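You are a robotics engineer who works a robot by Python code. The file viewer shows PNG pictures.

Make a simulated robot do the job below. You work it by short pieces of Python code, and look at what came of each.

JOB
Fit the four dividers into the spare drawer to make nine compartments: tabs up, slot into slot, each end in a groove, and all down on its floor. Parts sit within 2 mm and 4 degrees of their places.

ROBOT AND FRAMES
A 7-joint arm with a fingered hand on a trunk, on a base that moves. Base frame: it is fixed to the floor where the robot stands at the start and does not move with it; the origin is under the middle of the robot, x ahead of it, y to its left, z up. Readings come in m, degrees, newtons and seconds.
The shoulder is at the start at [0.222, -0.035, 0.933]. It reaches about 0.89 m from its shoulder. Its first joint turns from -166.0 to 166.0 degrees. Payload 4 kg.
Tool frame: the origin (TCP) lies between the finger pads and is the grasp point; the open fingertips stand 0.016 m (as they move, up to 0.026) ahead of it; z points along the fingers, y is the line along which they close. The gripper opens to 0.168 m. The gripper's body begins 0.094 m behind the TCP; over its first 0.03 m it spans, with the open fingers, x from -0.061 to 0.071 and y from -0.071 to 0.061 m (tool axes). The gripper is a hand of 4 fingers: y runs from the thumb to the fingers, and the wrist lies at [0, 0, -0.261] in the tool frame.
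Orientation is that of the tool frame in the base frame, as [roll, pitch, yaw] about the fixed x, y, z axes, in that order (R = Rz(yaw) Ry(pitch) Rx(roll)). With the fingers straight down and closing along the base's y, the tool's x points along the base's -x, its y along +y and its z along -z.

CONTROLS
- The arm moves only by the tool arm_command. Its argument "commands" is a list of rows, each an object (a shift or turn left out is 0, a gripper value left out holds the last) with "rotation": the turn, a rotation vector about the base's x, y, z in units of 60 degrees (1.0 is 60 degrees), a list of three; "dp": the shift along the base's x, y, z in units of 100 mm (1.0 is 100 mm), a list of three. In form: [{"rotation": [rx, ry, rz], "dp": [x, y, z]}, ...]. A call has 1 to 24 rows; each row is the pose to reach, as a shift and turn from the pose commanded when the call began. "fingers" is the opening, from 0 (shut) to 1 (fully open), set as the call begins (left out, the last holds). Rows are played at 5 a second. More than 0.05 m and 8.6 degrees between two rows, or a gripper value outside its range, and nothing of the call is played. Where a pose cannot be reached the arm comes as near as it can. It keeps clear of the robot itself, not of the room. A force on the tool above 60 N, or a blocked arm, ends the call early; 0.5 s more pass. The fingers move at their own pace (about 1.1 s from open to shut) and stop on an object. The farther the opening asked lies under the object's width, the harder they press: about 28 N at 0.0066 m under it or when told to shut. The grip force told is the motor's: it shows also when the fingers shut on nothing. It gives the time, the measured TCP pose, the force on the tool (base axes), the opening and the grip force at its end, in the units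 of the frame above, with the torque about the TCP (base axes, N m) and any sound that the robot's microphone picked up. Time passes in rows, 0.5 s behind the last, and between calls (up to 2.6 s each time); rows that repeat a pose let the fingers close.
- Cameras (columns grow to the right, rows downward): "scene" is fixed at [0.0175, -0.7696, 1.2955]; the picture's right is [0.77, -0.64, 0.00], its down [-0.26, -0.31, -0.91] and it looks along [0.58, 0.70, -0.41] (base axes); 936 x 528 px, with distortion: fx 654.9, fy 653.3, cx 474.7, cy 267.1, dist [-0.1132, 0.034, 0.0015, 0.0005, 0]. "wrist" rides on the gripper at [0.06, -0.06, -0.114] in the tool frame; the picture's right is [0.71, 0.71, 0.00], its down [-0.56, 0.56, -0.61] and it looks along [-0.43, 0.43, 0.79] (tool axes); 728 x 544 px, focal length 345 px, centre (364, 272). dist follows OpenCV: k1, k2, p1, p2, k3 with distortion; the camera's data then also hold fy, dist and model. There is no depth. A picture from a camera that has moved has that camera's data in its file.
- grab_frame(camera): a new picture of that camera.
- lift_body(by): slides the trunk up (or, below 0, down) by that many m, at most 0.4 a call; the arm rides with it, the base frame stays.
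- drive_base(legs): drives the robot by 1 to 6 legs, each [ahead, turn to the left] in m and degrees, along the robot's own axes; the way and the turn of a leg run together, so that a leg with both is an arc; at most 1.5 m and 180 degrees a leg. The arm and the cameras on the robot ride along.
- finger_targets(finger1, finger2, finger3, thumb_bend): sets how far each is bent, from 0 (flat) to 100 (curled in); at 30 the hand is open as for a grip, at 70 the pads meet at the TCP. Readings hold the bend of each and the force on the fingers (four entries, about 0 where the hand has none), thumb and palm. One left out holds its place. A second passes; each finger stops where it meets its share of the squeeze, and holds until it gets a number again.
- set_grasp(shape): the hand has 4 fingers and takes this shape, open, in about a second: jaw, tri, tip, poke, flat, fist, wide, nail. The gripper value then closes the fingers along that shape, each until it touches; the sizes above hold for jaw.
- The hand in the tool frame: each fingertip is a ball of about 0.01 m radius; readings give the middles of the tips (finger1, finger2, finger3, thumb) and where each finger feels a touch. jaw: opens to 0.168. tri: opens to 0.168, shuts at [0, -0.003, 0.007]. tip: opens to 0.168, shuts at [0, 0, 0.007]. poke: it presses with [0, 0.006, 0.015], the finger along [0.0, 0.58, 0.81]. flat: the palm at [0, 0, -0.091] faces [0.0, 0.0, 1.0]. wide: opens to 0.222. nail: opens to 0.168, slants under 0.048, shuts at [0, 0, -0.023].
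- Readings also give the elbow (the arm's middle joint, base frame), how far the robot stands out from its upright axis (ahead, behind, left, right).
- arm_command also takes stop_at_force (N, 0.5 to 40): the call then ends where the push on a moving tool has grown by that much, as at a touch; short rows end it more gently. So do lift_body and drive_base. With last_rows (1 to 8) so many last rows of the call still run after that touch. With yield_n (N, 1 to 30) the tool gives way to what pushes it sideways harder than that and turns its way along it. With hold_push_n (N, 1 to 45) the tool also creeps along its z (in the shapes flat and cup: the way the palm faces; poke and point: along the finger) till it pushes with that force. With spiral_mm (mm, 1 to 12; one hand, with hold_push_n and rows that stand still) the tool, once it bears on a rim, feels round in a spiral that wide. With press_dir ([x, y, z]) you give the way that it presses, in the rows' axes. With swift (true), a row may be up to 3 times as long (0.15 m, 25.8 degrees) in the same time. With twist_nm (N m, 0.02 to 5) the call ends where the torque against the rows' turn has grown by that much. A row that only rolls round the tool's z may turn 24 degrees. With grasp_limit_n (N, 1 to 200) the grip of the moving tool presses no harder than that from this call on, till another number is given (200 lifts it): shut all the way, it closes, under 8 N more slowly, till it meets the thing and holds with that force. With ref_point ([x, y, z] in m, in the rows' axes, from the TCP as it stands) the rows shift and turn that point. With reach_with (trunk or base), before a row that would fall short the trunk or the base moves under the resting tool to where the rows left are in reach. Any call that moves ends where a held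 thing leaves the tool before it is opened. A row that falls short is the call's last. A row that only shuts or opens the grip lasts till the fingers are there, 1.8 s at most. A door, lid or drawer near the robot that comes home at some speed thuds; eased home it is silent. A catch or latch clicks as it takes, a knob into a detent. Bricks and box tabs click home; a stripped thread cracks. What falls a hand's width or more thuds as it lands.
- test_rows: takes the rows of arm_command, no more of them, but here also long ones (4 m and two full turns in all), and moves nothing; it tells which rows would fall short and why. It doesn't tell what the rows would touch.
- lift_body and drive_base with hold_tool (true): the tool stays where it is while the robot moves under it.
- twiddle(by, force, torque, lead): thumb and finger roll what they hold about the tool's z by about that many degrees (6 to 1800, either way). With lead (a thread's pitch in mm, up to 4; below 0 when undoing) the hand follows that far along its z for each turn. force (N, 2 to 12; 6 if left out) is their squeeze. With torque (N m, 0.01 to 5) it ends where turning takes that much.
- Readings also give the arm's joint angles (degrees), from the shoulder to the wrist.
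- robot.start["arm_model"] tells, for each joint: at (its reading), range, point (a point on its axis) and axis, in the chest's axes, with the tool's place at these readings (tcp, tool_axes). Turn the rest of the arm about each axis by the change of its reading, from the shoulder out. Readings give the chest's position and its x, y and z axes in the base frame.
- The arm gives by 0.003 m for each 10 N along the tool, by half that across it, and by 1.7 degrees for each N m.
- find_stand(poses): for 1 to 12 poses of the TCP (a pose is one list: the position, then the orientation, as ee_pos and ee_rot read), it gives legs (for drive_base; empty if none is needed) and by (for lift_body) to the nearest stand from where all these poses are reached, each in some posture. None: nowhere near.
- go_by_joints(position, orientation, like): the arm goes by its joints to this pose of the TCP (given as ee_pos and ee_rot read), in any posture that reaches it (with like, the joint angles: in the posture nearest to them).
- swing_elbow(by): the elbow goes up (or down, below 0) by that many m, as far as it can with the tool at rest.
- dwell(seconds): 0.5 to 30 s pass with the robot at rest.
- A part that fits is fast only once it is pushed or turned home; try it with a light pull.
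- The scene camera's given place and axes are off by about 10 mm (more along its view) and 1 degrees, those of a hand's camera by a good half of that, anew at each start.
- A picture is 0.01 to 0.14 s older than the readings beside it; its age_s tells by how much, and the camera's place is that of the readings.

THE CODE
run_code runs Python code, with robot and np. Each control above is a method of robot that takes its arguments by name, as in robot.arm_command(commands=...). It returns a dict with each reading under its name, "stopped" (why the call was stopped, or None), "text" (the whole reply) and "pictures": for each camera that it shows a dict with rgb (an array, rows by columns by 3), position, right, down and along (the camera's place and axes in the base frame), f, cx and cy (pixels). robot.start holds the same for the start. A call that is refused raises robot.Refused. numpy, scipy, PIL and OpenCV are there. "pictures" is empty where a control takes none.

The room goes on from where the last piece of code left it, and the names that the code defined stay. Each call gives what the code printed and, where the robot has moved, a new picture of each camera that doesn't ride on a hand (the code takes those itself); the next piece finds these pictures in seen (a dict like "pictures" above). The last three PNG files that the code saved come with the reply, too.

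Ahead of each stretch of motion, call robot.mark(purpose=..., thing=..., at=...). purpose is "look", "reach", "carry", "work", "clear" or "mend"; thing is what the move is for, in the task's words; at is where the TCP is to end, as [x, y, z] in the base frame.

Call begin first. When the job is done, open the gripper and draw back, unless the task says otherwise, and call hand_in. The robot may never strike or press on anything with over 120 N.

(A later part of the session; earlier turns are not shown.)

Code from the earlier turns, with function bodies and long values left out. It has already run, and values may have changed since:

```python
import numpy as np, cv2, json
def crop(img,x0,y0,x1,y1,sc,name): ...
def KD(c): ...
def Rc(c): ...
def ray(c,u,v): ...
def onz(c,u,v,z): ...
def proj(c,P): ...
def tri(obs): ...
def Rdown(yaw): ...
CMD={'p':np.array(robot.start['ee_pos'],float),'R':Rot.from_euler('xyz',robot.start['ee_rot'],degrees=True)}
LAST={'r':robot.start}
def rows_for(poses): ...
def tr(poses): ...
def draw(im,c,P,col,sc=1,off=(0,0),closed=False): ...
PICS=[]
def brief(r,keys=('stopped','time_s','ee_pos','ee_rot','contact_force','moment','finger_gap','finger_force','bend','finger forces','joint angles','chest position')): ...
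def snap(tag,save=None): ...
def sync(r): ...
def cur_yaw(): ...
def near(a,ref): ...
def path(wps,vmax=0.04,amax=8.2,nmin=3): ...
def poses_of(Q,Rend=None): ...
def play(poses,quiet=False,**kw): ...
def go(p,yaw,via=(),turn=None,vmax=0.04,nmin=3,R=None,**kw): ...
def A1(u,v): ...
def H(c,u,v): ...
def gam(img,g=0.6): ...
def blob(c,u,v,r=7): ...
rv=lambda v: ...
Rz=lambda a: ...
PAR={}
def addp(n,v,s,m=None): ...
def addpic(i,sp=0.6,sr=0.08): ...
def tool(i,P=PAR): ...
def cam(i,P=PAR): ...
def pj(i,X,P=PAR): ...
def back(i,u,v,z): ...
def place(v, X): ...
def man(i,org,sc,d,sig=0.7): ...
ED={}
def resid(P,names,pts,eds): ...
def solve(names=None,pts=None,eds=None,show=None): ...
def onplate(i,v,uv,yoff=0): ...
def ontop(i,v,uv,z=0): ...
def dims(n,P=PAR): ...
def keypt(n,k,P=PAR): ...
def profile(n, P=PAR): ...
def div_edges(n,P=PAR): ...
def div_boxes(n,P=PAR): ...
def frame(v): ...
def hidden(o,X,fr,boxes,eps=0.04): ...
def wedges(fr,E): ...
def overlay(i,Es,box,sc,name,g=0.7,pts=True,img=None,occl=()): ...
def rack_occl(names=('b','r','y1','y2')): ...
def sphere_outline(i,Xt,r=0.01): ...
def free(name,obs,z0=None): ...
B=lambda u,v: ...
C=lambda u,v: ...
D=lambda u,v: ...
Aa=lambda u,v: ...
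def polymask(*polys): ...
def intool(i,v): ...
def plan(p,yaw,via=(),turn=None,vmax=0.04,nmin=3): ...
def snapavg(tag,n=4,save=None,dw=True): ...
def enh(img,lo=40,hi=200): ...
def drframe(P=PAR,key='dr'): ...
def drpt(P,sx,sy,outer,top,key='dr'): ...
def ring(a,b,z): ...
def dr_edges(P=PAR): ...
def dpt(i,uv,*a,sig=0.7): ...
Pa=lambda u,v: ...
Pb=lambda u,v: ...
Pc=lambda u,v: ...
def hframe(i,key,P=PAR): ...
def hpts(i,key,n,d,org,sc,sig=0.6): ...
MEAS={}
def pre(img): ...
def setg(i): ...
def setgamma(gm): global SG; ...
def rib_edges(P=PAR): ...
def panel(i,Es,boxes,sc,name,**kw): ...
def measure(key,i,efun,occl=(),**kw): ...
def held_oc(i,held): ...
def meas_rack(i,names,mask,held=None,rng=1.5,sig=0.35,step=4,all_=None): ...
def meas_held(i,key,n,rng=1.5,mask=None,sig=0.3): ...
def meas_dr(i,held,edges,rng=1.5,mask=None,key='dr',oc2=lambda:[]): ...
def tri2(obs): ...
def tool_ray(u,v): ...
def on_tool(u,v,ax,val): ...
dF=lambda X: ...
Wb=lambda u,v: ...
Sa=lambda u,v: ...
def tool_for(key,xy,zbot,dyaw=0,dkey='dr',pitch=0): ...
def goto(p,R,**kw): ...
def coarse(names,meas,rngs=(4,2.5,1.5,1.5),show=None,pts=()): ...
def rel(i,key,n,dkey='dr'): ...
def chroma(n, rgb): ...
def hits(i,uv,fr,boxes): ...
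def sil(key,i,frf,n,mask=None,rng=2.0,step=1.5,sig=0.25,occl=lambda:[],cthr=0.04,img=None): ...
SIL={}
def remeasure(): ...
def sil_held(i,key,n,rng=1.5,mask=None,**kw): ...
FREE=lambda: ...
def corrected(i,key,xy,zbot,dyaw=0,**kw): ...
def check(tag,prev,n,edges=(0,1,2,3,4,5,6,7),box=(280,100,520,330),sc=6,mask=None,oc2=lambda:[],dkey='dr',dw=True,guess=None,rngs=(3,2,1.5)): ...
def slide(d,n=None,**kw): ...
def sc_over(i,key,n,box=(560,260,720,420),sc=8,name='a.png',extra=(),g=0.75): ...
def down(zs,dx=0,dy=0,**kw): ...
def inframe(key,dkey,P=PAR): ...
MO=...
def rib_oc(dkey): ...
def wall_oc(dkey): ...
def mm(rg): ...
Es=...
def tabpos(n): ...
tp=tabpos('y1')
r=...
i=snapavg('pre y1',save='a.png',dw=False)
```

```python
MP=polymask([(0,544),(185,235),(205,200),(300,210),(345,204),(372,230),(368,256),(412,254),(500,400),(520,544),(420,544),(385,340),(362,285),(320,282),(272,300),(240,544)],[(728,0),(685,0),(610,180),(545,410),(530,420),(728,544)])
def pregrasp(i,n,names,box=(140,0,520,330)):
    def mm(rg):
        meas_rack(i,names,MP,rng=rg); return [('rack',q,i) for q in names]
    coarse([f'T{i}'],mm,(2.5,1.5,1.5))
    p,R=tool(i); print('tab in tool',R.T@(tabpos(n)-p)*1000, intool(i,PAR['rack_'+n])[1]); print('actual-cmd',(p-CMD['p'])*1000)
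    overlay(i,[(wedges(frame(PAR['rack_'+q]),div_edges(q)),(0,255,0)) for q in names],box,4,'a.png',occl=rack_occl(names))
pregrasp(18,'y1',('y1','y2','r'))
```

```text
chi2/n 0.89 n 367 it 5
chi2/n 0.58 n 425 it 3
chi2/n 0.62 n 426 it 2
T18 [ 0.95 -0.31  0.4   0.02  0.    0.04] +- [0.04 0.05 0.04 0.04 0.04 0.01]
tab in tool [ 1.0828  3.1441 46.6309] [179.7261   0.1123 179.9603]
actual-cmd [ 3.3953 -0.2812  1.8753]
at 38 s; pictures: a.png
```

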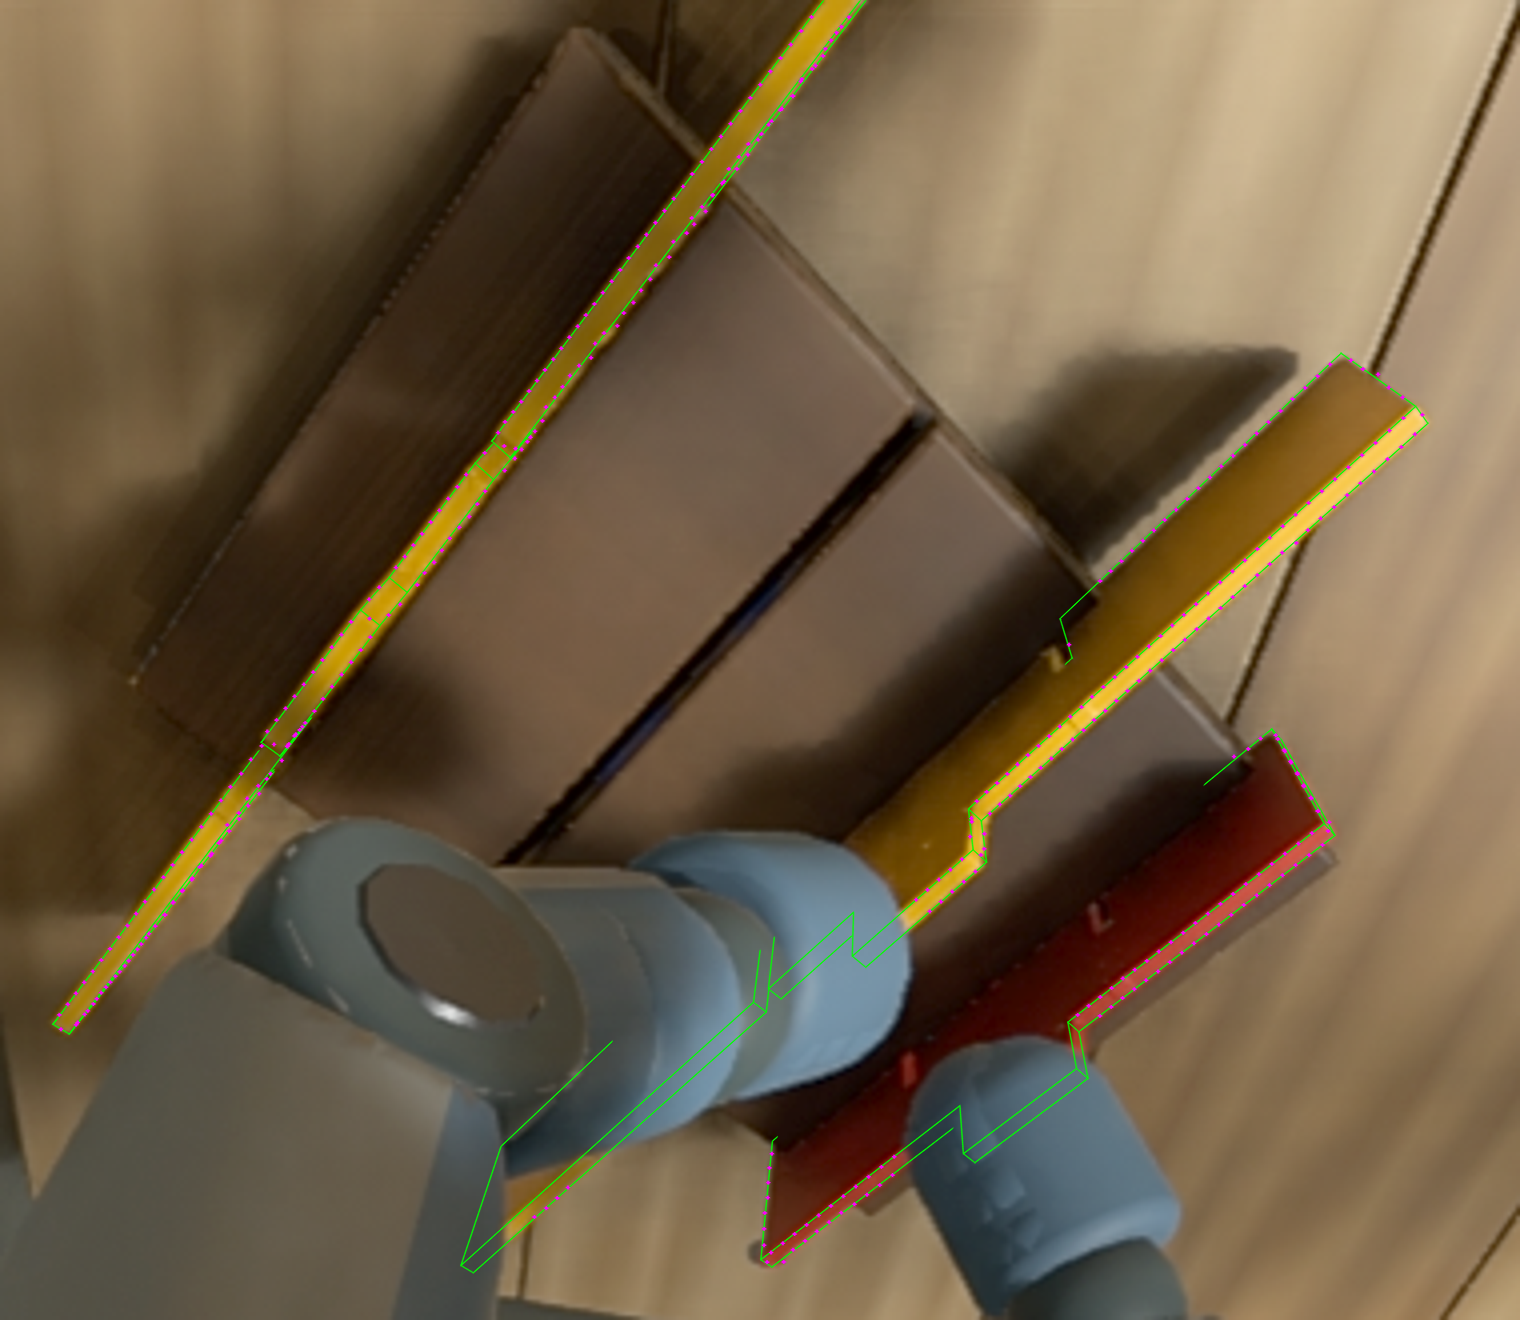

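```python
def grasp(i,n,depth=13.5,lim=16):
    p,R=tool(i); want=tabpos(n)+[0,0,depth/1000]-R@np.array([0,0.001,0]); tgt=CMD['p']+want-p; p0=CMD['p'].copy()
    fs=[(.5,.12),(.9,.27),(1,.42),(1,.57),(1,.72),(1,.86),(1,.95),(1,1)]
    r=play([(np.r_[p0[:2]+(tgt-p0)[:2]*a,p0[2]+(tgt-p0)[2]*b],CMD['R']) for a,b in fs],stop_at_force=4)
    if r['stopped']: return r
    r=play([(CMD['p'],CMD['R'])],fingers=0,grasp_limit_n=lim); print(r['fingertips']); return r
r=grasp(18,'y1')
c=snap('y1 pinched','a.png')
```

```text
{'stopped': None, 'time_s': 40.3, 'ee_pos': [0.6068, 0.2429, 0.8507], 'ee_rot': [179.9, -0.1, -114.6], 'contact_force': [-0.3, -0.8, 0.5], 'moment': [0.0, 0.02, 0.0], 'finger_gap': 0.01, 'finger_force': 0.0, 'bend': [5.0, 68.0, 4.0, 68.0], 'finger forces': [0.1, 0.1, 0.0, 0.0, 0.0, 0.0], 'joint angles': [7.7, -91.1, 75.9, 14.2, -51.4, 90.0, -55.3], 'chest position': [0.1337, -0.0415, 1.046]}
EXTRA ["joints allow a turn about the tool's z of: [340.0, -140.0]"]
{'stopped': None, 'time_s': 41.2, 'ee_pos': [0.6069, 0.2429, 0.8506], 'ee_rot': [179.9, -0.1, -114.6], 'contact_force': [0.3, 0.0, -0.5], 'moment': [0.04, 0.02, -0.01], 'finger_gap': 0.0005, 'finger_force': 16.2, 'bend': [7.0, 70.0, 6.0, 71.0], 'finger forces': [0.0, 7.6, 0.0, 0.0, 7.8, 0.0], 'joint angles': [7.6, -91.1, 75.9, 14.2, -51.4, 90.0, -55.3], 'chest position': [0.1338, -0.0414, 1.046]}
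EXTRA ['mean force: [0.19, -0.11, 0.07]', 'touch: [-, [-0.0004, 0.0015, 0.0048], -, [-0.0005, -0.0003, 0.006]]', "joints allow a turn about the tool's z of: [340.0, -140.0]"]
[[0.1202, 0.0003, -0.0117], [0.0, 0.0093, 0.0059], [-0.1229, 0.0006, -0.011], [0.0002, -0.0076, 0.0063]]
pic 19 y1 pinched
at 41 s; pictures: scene, a.png
```

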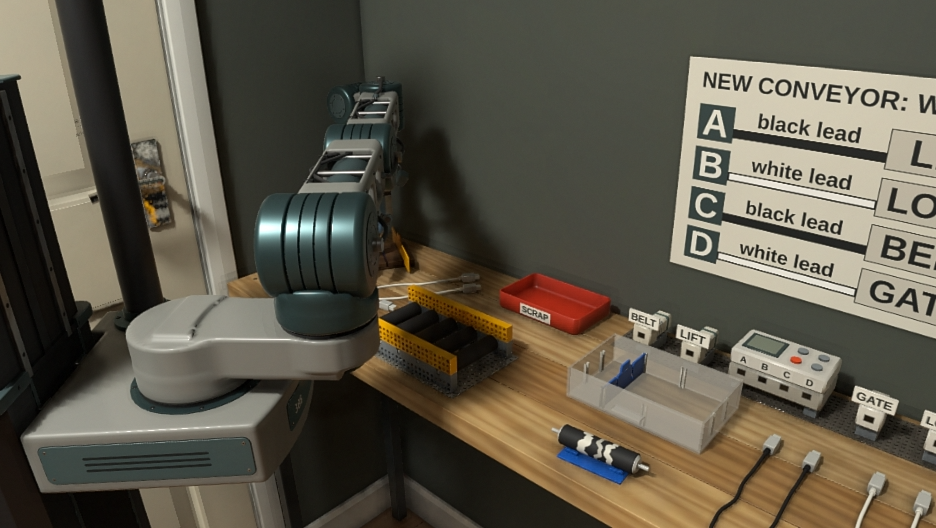

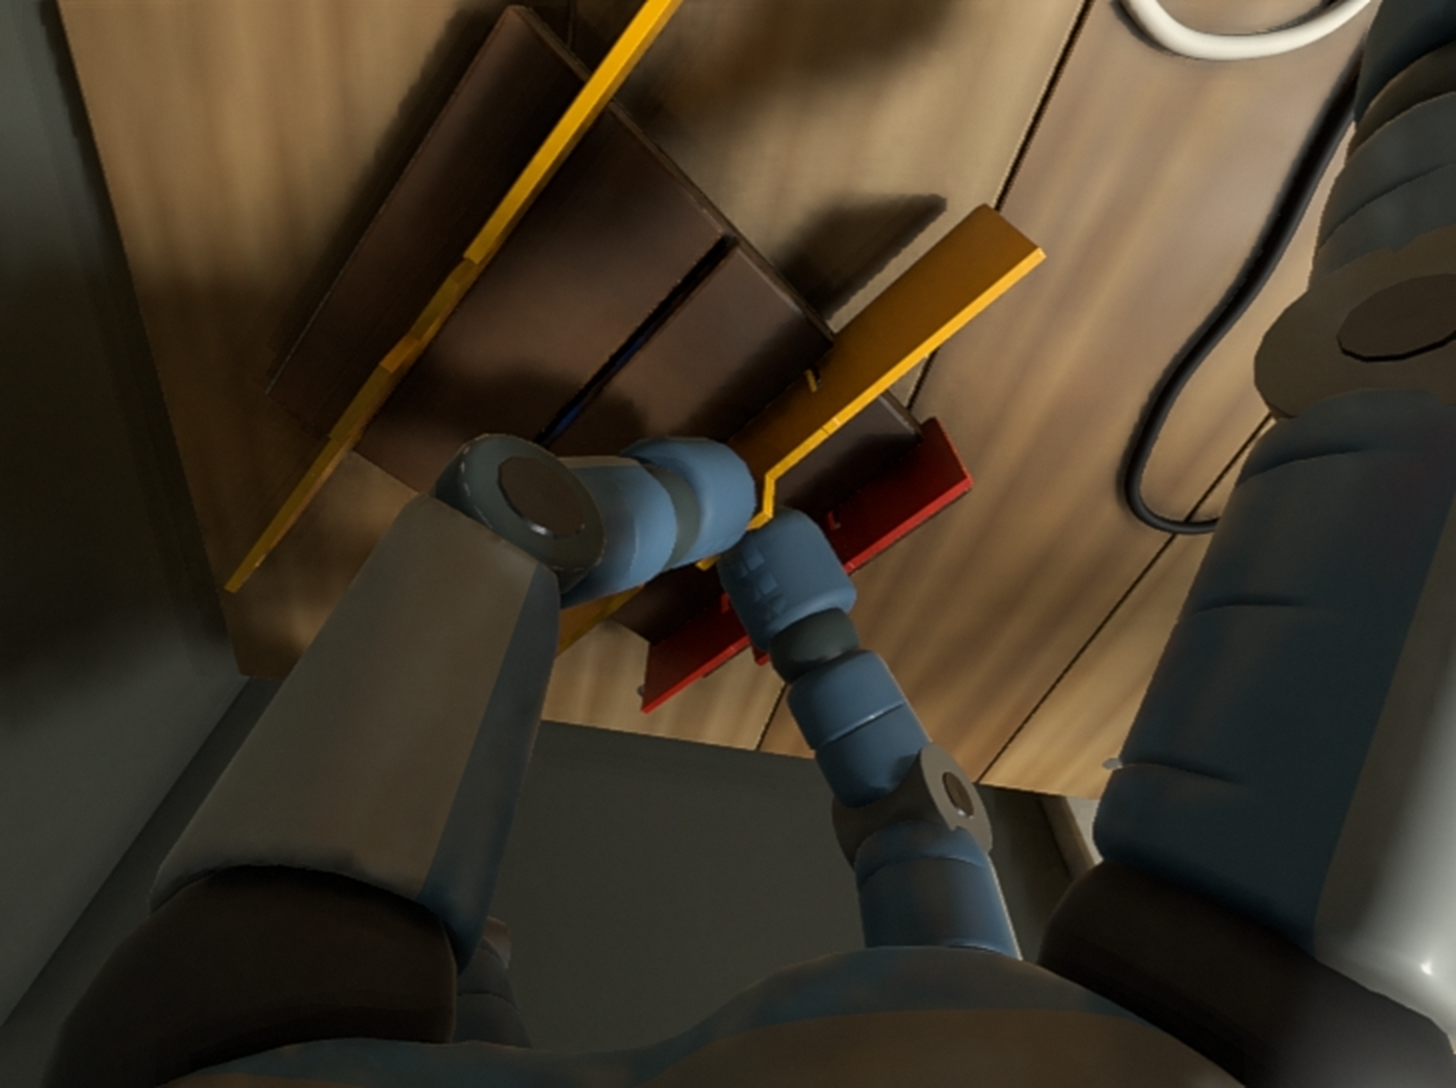

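```python
addp('hy1',[13.2,1.2,-13.5,0,0,0],[3,3,3,2,2,2])
pt,Rt=tool_for('hy1',(19.7,0),56,dyaw=-90,dkey='dr2'); yw=Rt.as_euler('xyz',degrees=True)[2]; print(pt,yw)
robot.mark(purpose='carry',thing='first long yellow divider',at=[float(pt[0]),float(pt[1]),0.8485])
p0=CMD['p'].copy()
r=play([(p0+[0,0,z/1000],CMD['R']) for z in (4,11,22,38,56)])
c=snap('y1 lifted','b.png')
if not r['stopped'] and r['finger_force']>8:
    via=[((p0[0]-0.003,0.17,0.945),0.08),((0.585,-0.06,0.96),0.5),((0.635,-0.33,0.945),0.93),(np.r_[pt[:2],0.92],1)]
    ps=plan(pt,yw,via=via,turn=-148,vmax=0.045); print(len(ps)); t=tr(ps[:24]); print(t)
    if t.startswith('every'):
        r=play(ps); i=snapavg('V y1',save='a.png'); setg(i)
```

```text
[ 0.6525 -0.3788  0.9015] 97.67675994305763
{'stopped': None, 'time_s': 42.7, 'ee_pos': [0.6043, 0.2426, 0.9066], 'ee_rot': [179.9, 0.0, -114.6], 'contact_force': [-1.3, 0.0, -0.9], 'moment': [-0.03, 0.01, -0.09], 'finger_gap': 0.0013, 'finger_force': 16.0, 'bend': [27.0, 71.0, 26.0, 71.0], 'finger forces': [0.1, 14.6, 0.0, 0.0, 14.6, 0.0], 'joint angles': [3.8, -87.4, 63.5, 26.6, -50.2, 90.0, -56.3], 'chest position': [0.1338, -0.0414, 1.046]}
EXTRA ['touch: [-, [0.0003, 0.0025, 0.0056], -, [0.0004, 0.0003, 0.0044]]', "joints allow a turn about the tool's z of: [340.0, -140.0]"]
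pic 20 y1 lifted
21
every row is in reach
fingertips at the last pose, as now bent (base frame): [[0.641, -0.281, 0.898], [0.663, -0.377, 0.898], [0.667, -0.476, 0.897], [0.647, -0.379, 0.898]]
{'stopped': None, 'time_s': 47.4, 'ee_pos': [0.6555, -0.3782, 0.9039], 'ee_rot': [-179.8, 0.0, 97.8], 'contact_force': [0.0, 1.0, 0.0], 'moment': [0.02, -0.02, 0.02], 'finger_gap': 0.0013, 'finger_force': 16.5, 'bend': [27.0, 71.0, 27.0, 72.0], 'finger forces': [0.0, 14.7, 0.0, 0.1, 14.6, 0.1], 'joint angles': [70.1, -86.1, 65.0, 25.2, -23.4, 90.0, -3.1], 'chest position': [0.1339, -0.0411, 1.0507]}
EXTRA ['touch: [-, [-0.0002, 0.0021, 0.0045], -, [0.0002, -0.0002, 0.005]]', "joints allow a turn about the tool's z of: [270.0, -220.0]"]
{'ee_pos': [0.655, -0.3784, 0.9041], 'ee_rot': [-179.9, -0.1, 97.9], 'mean force': [0.08, -0.09, -0.18], 'bend': [27.0, 71.0, 27.0, 72.0], 'finger forces': [0.0, 14.7, 0.0, 0.1, 14.7, 0.0]}
pic 21 V y1
at 48 s; pictures: scene, b.png, a.png
```

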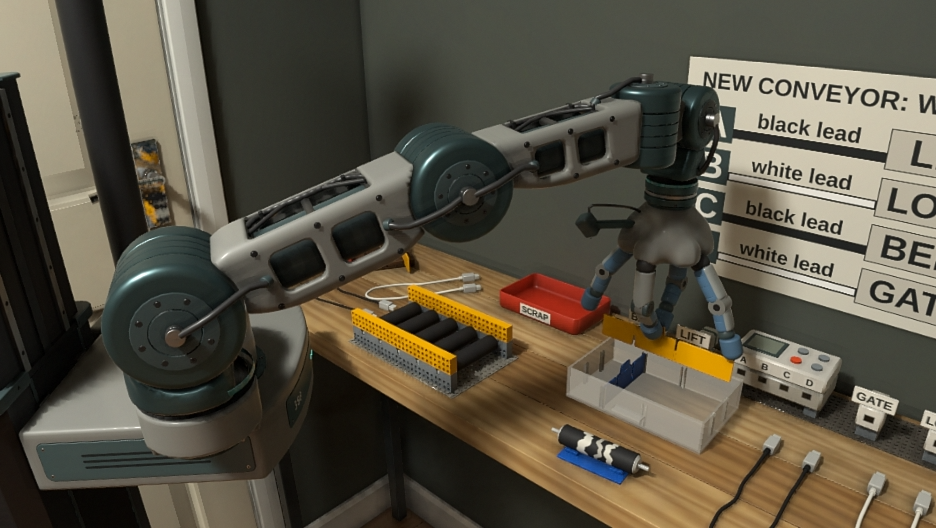

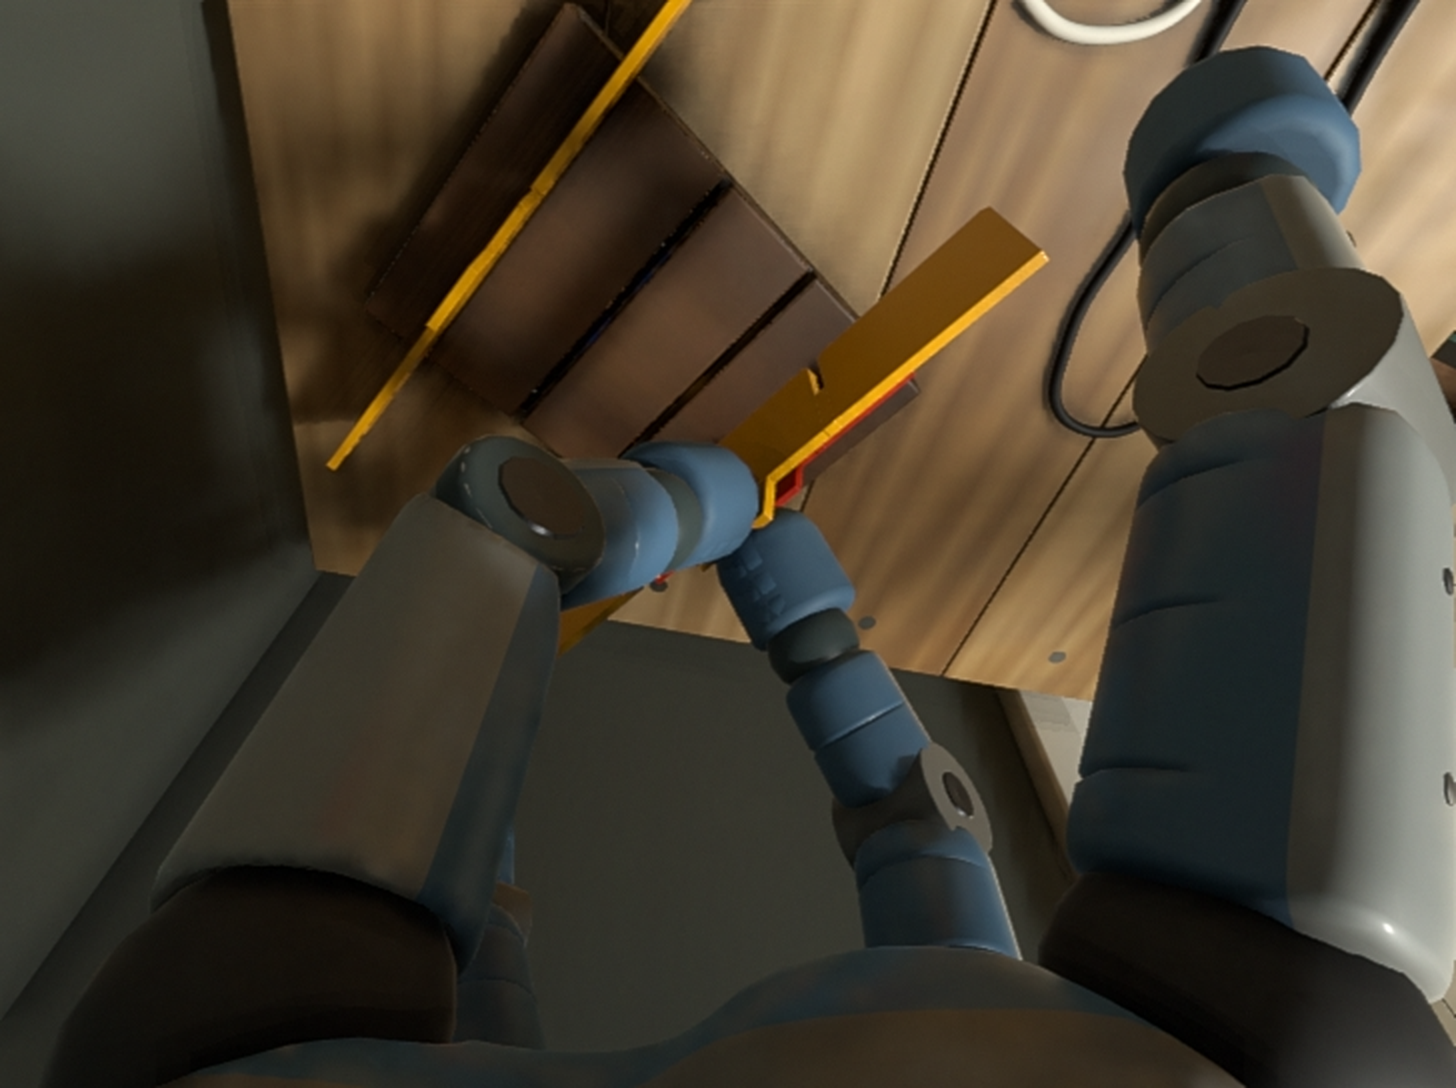

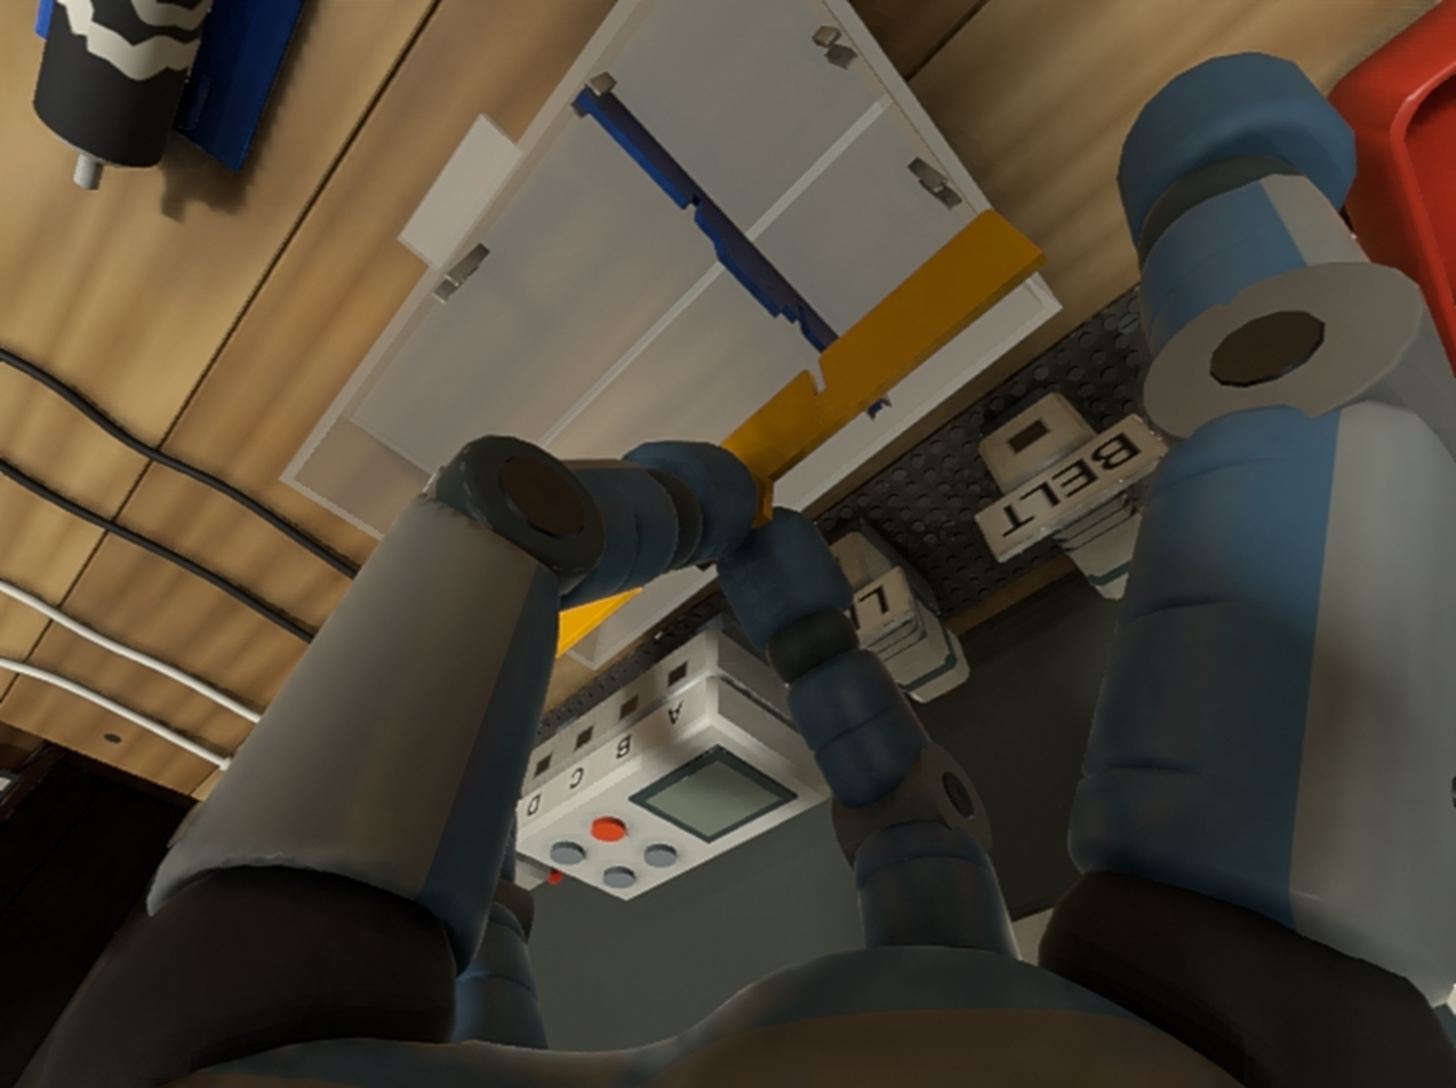

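```python
MY=polymask([(0,544),(205,240),(235,212),(300,224),(355,214),(384,235),(386,252),(412,252),(500,400),(520,544),(410,544),(385,350),(356,290),(325,292),(284,308),(283,335),(240,544)],[(728,0),(555,0),(555,100),(566,200),(530,420),(728,544)])
print(LAST['r']['fingertips'])
i=21; PAR['T21']=np.zeros(6)
def inb_oc(dk='dr2'): return [(inframe('inb',dk),div_boxes('b'))]
Es=lambda i,key,n,dk:[(wedges(drframe(PAR,dk),dr_edges()),(0,255,0)),(wedges(hframe(i,key),div_edges(n)),(255,0,0)),(wedges(inframe('inb',dk),div_edges('b')),(255,255,0))]
def mm(rg): sil_held(21,'hy1','y1',rng=rg,mask=MY); return [('hy1',21)]
coarse(['hy1'],mm,(3,2,1.5))
def mm(rg):
    meas_dr(21,('hy1','y1'),[0,1,2,3,4,5,6,7],rng=rg,mask=MY,key='dr2')
    sil(('inb',21),21,lambda P: inframe('inb','dr2',P),'b',mask=MY,rng=rg,occl=lambda: rib_oc('dr2')+wall_oc('dr2')+held_oc(21,('hy1','y1')))
    return [('dr',21),('inb',21)]
coarse(['T21'],mm,(2.5,2,1.5))
rel(21,'hy1','y1','dr2')
overlay(21,Es(21,'hy1','y1','dr2'),(250,0,550,345),4,'a.png',g=0.8)
sc_over(21,'hy1','y1',box=(560,260,780,420),sc=6,name='b.png',extra=[(wedges(drframe(PAR,'dr2'),dr_edges()),(0,255,0))])
```

```text
[[0.0967, 0.0, 0.0052], [0.0006, 0.0084, 0.0045], [-0.0971, 0.0002, 0.0053], [-0.0008, -0.007, 0.0059]]
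chi2/n 0.93 n 97 it 6
chi2/n 0.39 n 156 it 2
chi2/n 0.36 n 156 it 1
hy1 [ 13.41   2.02 -11.98  -2.15   0.84  -0.18] +- [0.04 0.07 0.14 0.06 0.14 0.07]
chi2/n 2.99 n 386 it 7
chi2/n 1.95 n 466 it 7
chi2/n 1.35 n 473 it 8
T21 [-0.58  0.81 -1.06  0.11  0.53  0.27] +- [0.06 0.03 0.03 0.03 0.05 0.01]
 bottom ends [19.7413 90.5871 60.5337] [ 20.6187 -87.6072  57.1241]  top mid [21.617   0.9262 88.6604]  rot [ -2.7519   1.0962 -89.7179]
at 48 s; pictures: a.png, b.png
```

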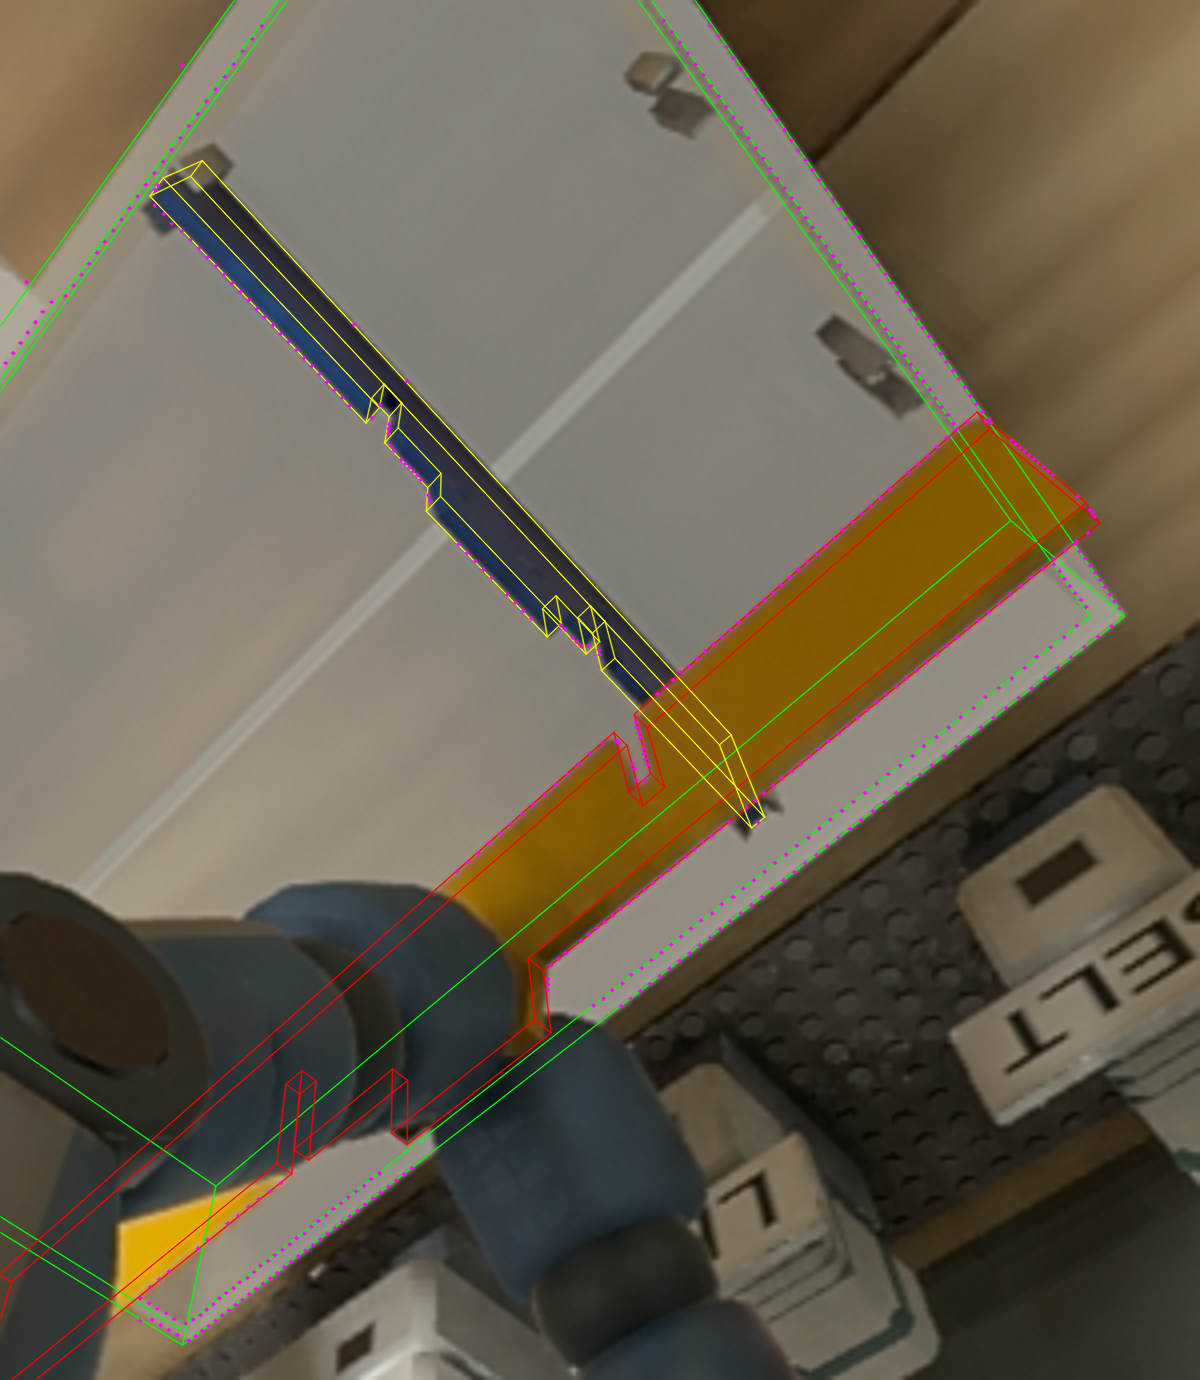

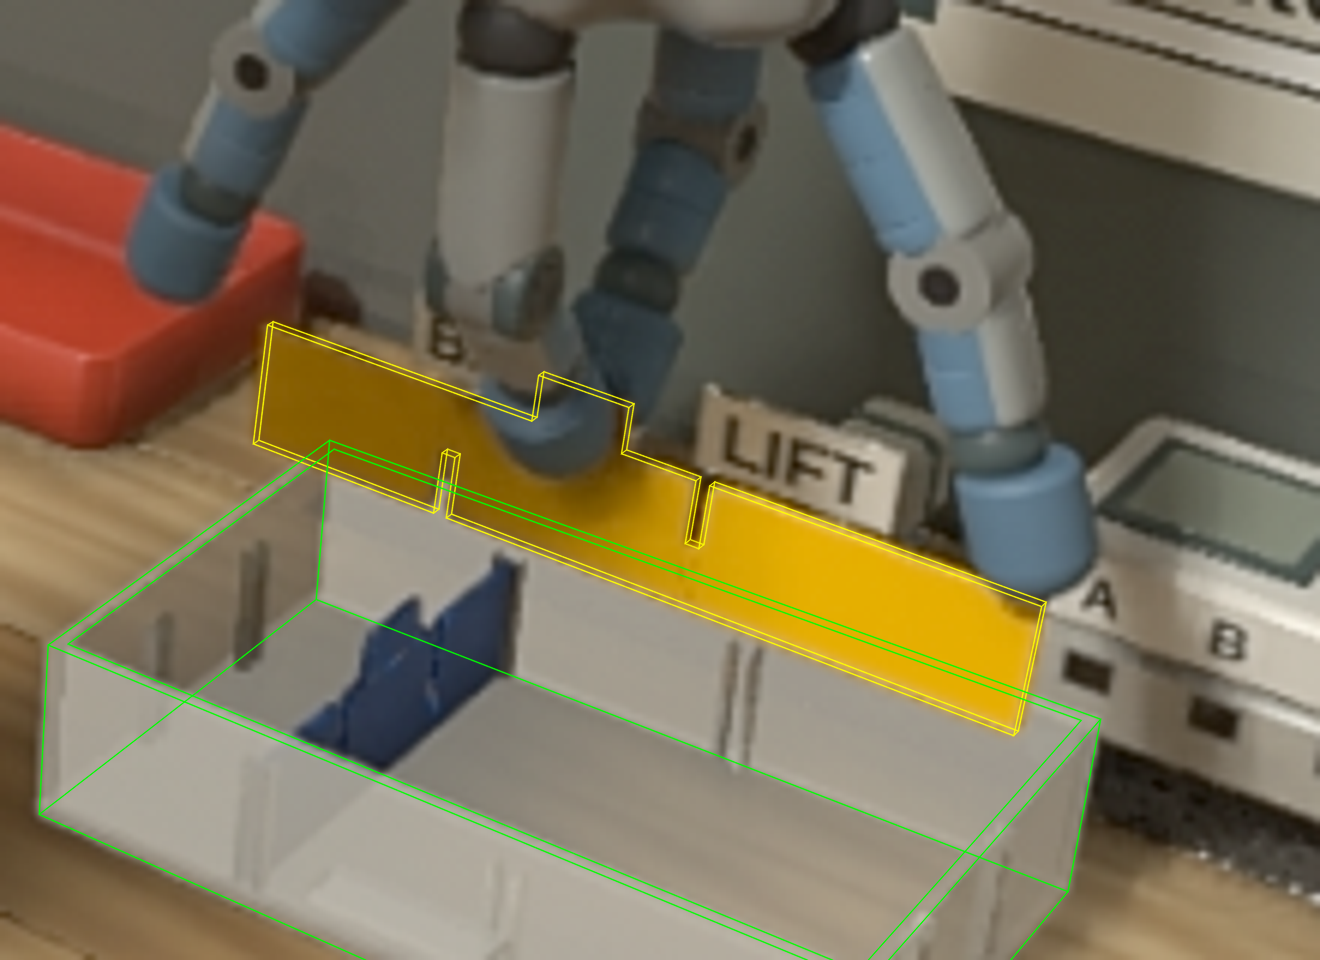

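```python
PAR['T21']=np.zeros(6)
cp=[(21,(lambda P,a=a: drpt(P,*a,key='dr2')),np.array(uv)/2,0.6) for uv,a in [((1061,308),(1,1,1,1)),((281,480),(-1,-1,1,1)),((294,480),(-1,-1,0,1)),((594,670),(1,-1,1,1))]]
for q in cp: print(pj(21,q[1](PAR))[0]-q[2])
overlay(21,Es(21,'hy1','y1','dr2'),(130,0,550,345),3,'b.png',g=0.8,pts=False)
crop(enh(PICS[21]['rgb']),200,0,330,160,8,'a.png')
```

```text
[ 0.6757 -4.3838]
[-2.5538 -3.3716]
[-1.6558 -3.3921]
[-0.4632 -1.667 ]
at 48 s; pictures: b.png, a.png
```

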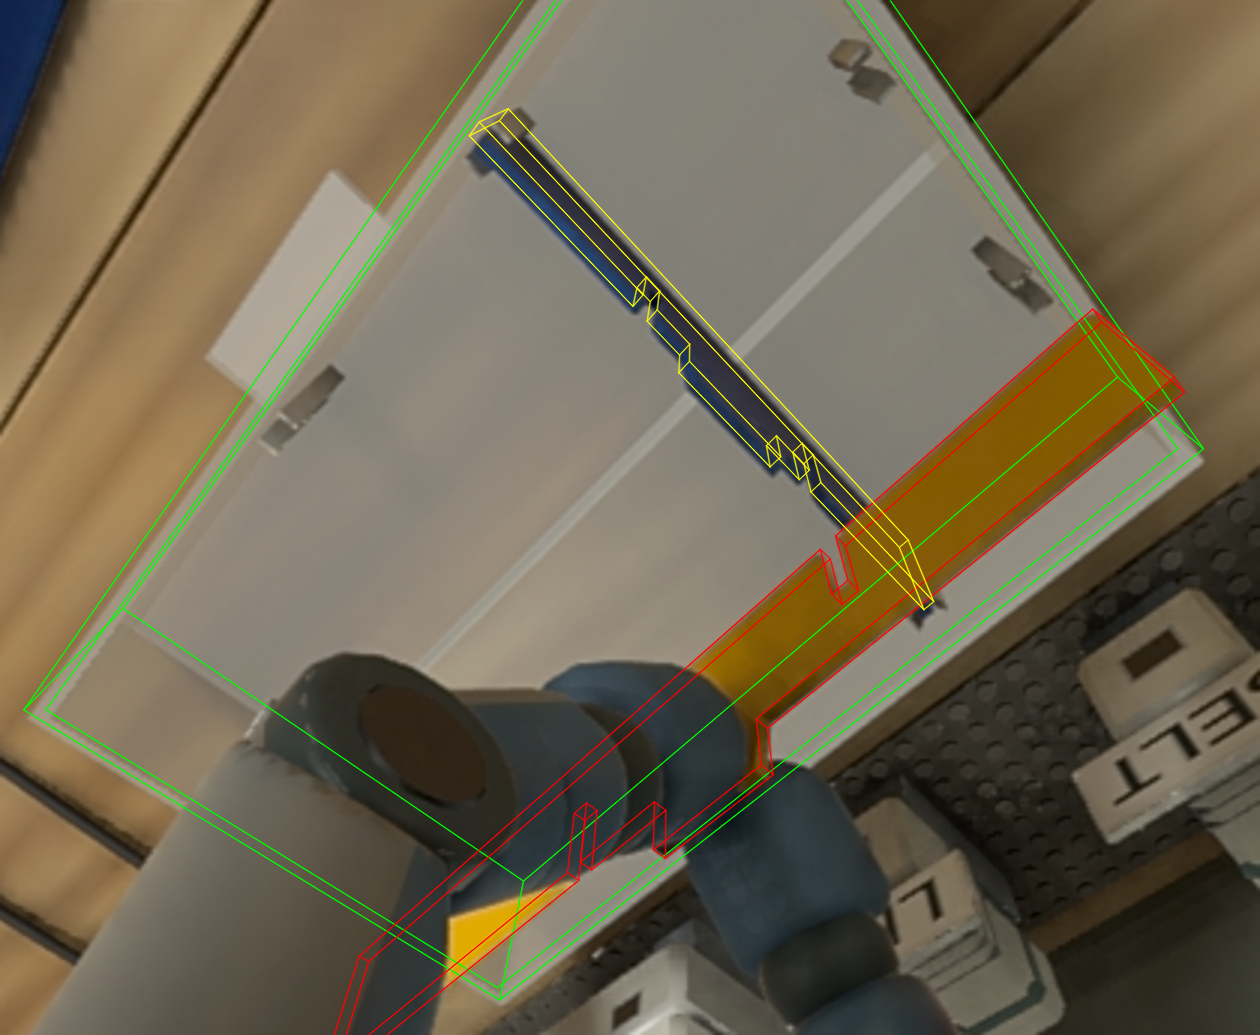

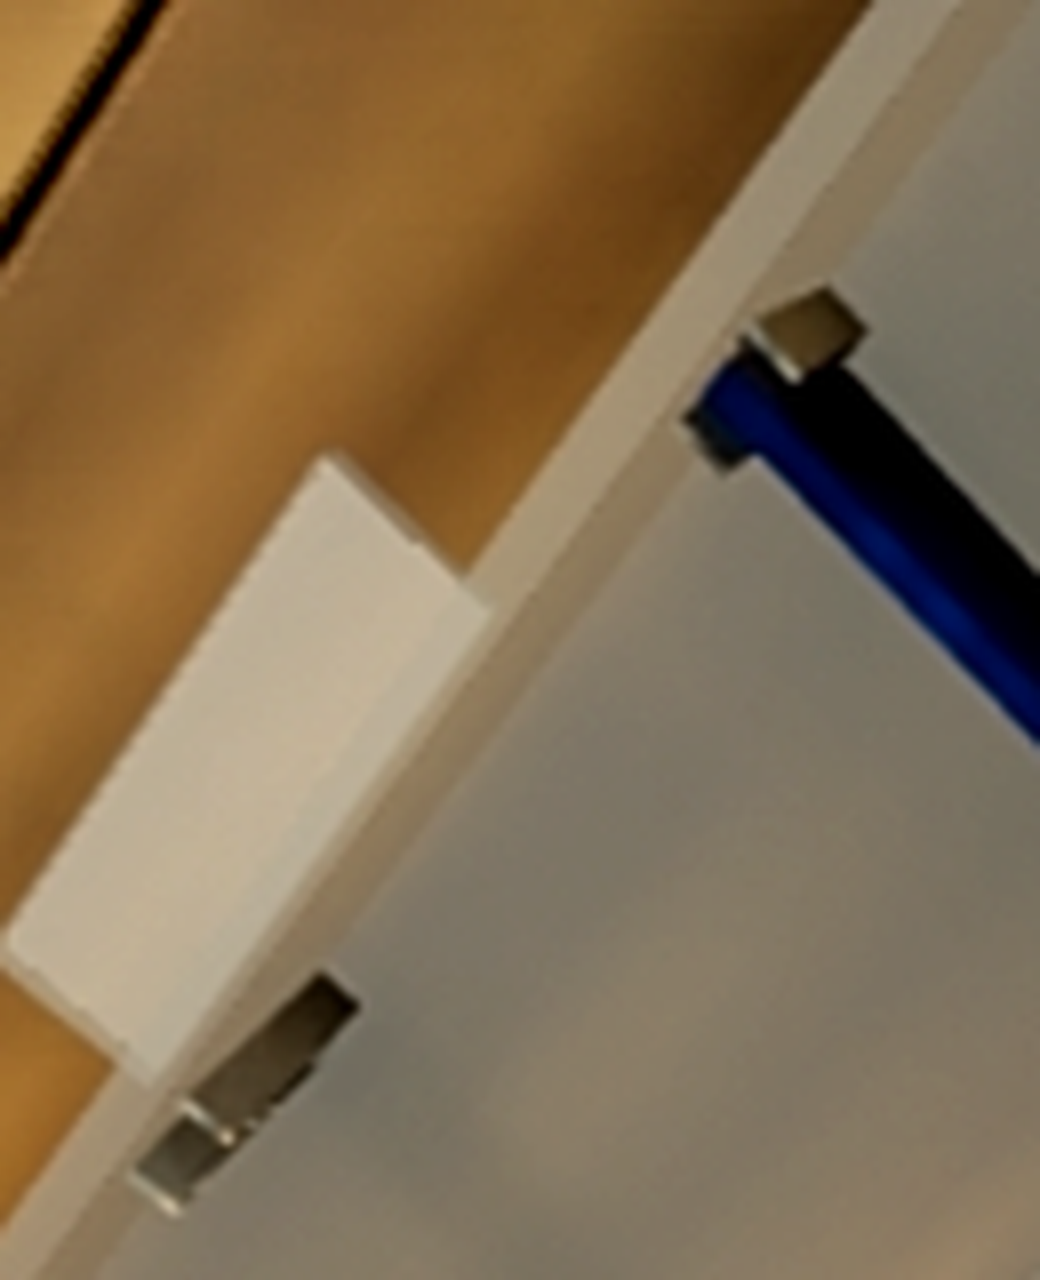

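```python
solve(names=['T21'],pts=cp,eds=[])
def mm21(rg):
    meas_dr(21,('hy1','y1'),[0,1,2,3,4,5,6,7],rng=rg,mask=MY,key='dr2')
    sil(('inb',21),21,lambda P: inframe('inb','dr2',P),'b',mask=MY,rng=rg,occl=lambda: rib_oc('dr2')+wall_oc('dr2')+held_oc(21,('hy1','y1')))
    return [('dr',21),('inb',21)]
coarse(['T21'],mm21,(1.5,1.5))
MY=polymask([(0,544),(205,240),(235,212),(300,224),(355,214),(384,235),(386,252),(412,252),(500,400),(520,544),(410,544),(385,350),(356,290),(316,292),(283,303),(282,335),(240,544)],[(728,0),(555,0),(555,100),(566,200),(530,420),(728,544)])
sil_held(21,'hy1','y1',rng=2.5,mask=MY,cthr=0.025)
for k in [('rack',q,18) for q in ('y2',)]: ED.pop(k,None); MEAS.pop(k,None)
for it in range(3):
    solve(names=FREE(),show=['mount','tz','dd','sl','drd','dr2','inb','hy1','T21','T16','T17','T18','scene'] if it==2 else []); remeasure()
rel(21,'hy1','y1','dr2')
overlay(21,Es(21,'hy1','y1','dr2'),(250,0,550,345),4,'a.png',g=0.8)
```

```text
chi2/n 0.99 n 14 it 2
T21 [-1.67  0.95 -0.09  0.01  0.02 -0.02] +- [0.22 0.23 0.29 0.08 0.08 0.07]
chi2/n 0.27 n 561 it 3
chi2/n 0.26 n 564 it 1
T21 [-1.41  0.84 -0.61 -0.05  0.12  0.04] +- [0.05 0.03 0.03 0.02 0.04 0.01]
chi2/n 0.29 n 7701 it 3
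chi2/n 0.28 n 7687 it 4
chi2/n 0.29 n 7693 it 4
mount [-0.42 -1.1   0.2   0.05  0.45  0.2 ] +- [0.37 0.37 0.59 0.03 0.03 0.07]
scene [ -0.63 -11.64   4.5    0.81   0.46  -0.91] +- [1.88 1.03 2.33 0.06 0.16 0.08]
tz [802.14] +- [0.61]
dd [108.8  178.6   29.91  21.09  10.94   2.38   3.13] +- [0.18 0.31 0.1  0.07 0.04 0.01 0.04]
sl [-20.05  19.98  -0.57 -20.    20.    -0.58 -41.54  15.95 -13.24] +- [0.05 0.11 0.06 3.   3.   0.08 0.11 0.07 0.07]
drd [109.78 179.66   3.01  43.84] +- [0.19 0.31 0.01 0.25]
T17 [-0.01  0.06  0.05  0.06 -0.03 -0.02] +- [0.38 0.38 0.21 0.04 0.04 0.05]
T16 [ 0.88 -0.13 -0.21  0.05 -0.03  0.01] +- [0.38 0.38 0.21 0.03 0.04 0.05]
dr2 [ 636.37 -395.03    7.69] +- [0.43 0.43 0.08]
inb [-0.35 41.8  32.85 -0.08  0.    0.13] +- [0.06 0.07 0.25 0.11 0.08 0.03]
T18 [ 0.71 -0.29  0.52 -0.01 -0.01  0.05] +- [0.26 0.26 0.24 0.06 0.06 0.04]
hy1 [ 13.52   1.8  -12.51  -2.26   0.94  -0.1 ] +- [0.34 0.34 0.59 0.11 0.14 0.1 ]
T21 [-0.5   0.3  -0.72 -0.11  0.01  0.02] +- [0.47 0.47 0.21 0.04 0.05 0.05]
 bottom ends [19.7548 90.7518 60.0319] [ 20.0221 -87.8272  57.1969]  top mid [21.1249  0.9898 88.4941]  rot [ -2.368    0.9095 -89.9142]
at 48 s; pictures: a.png
```

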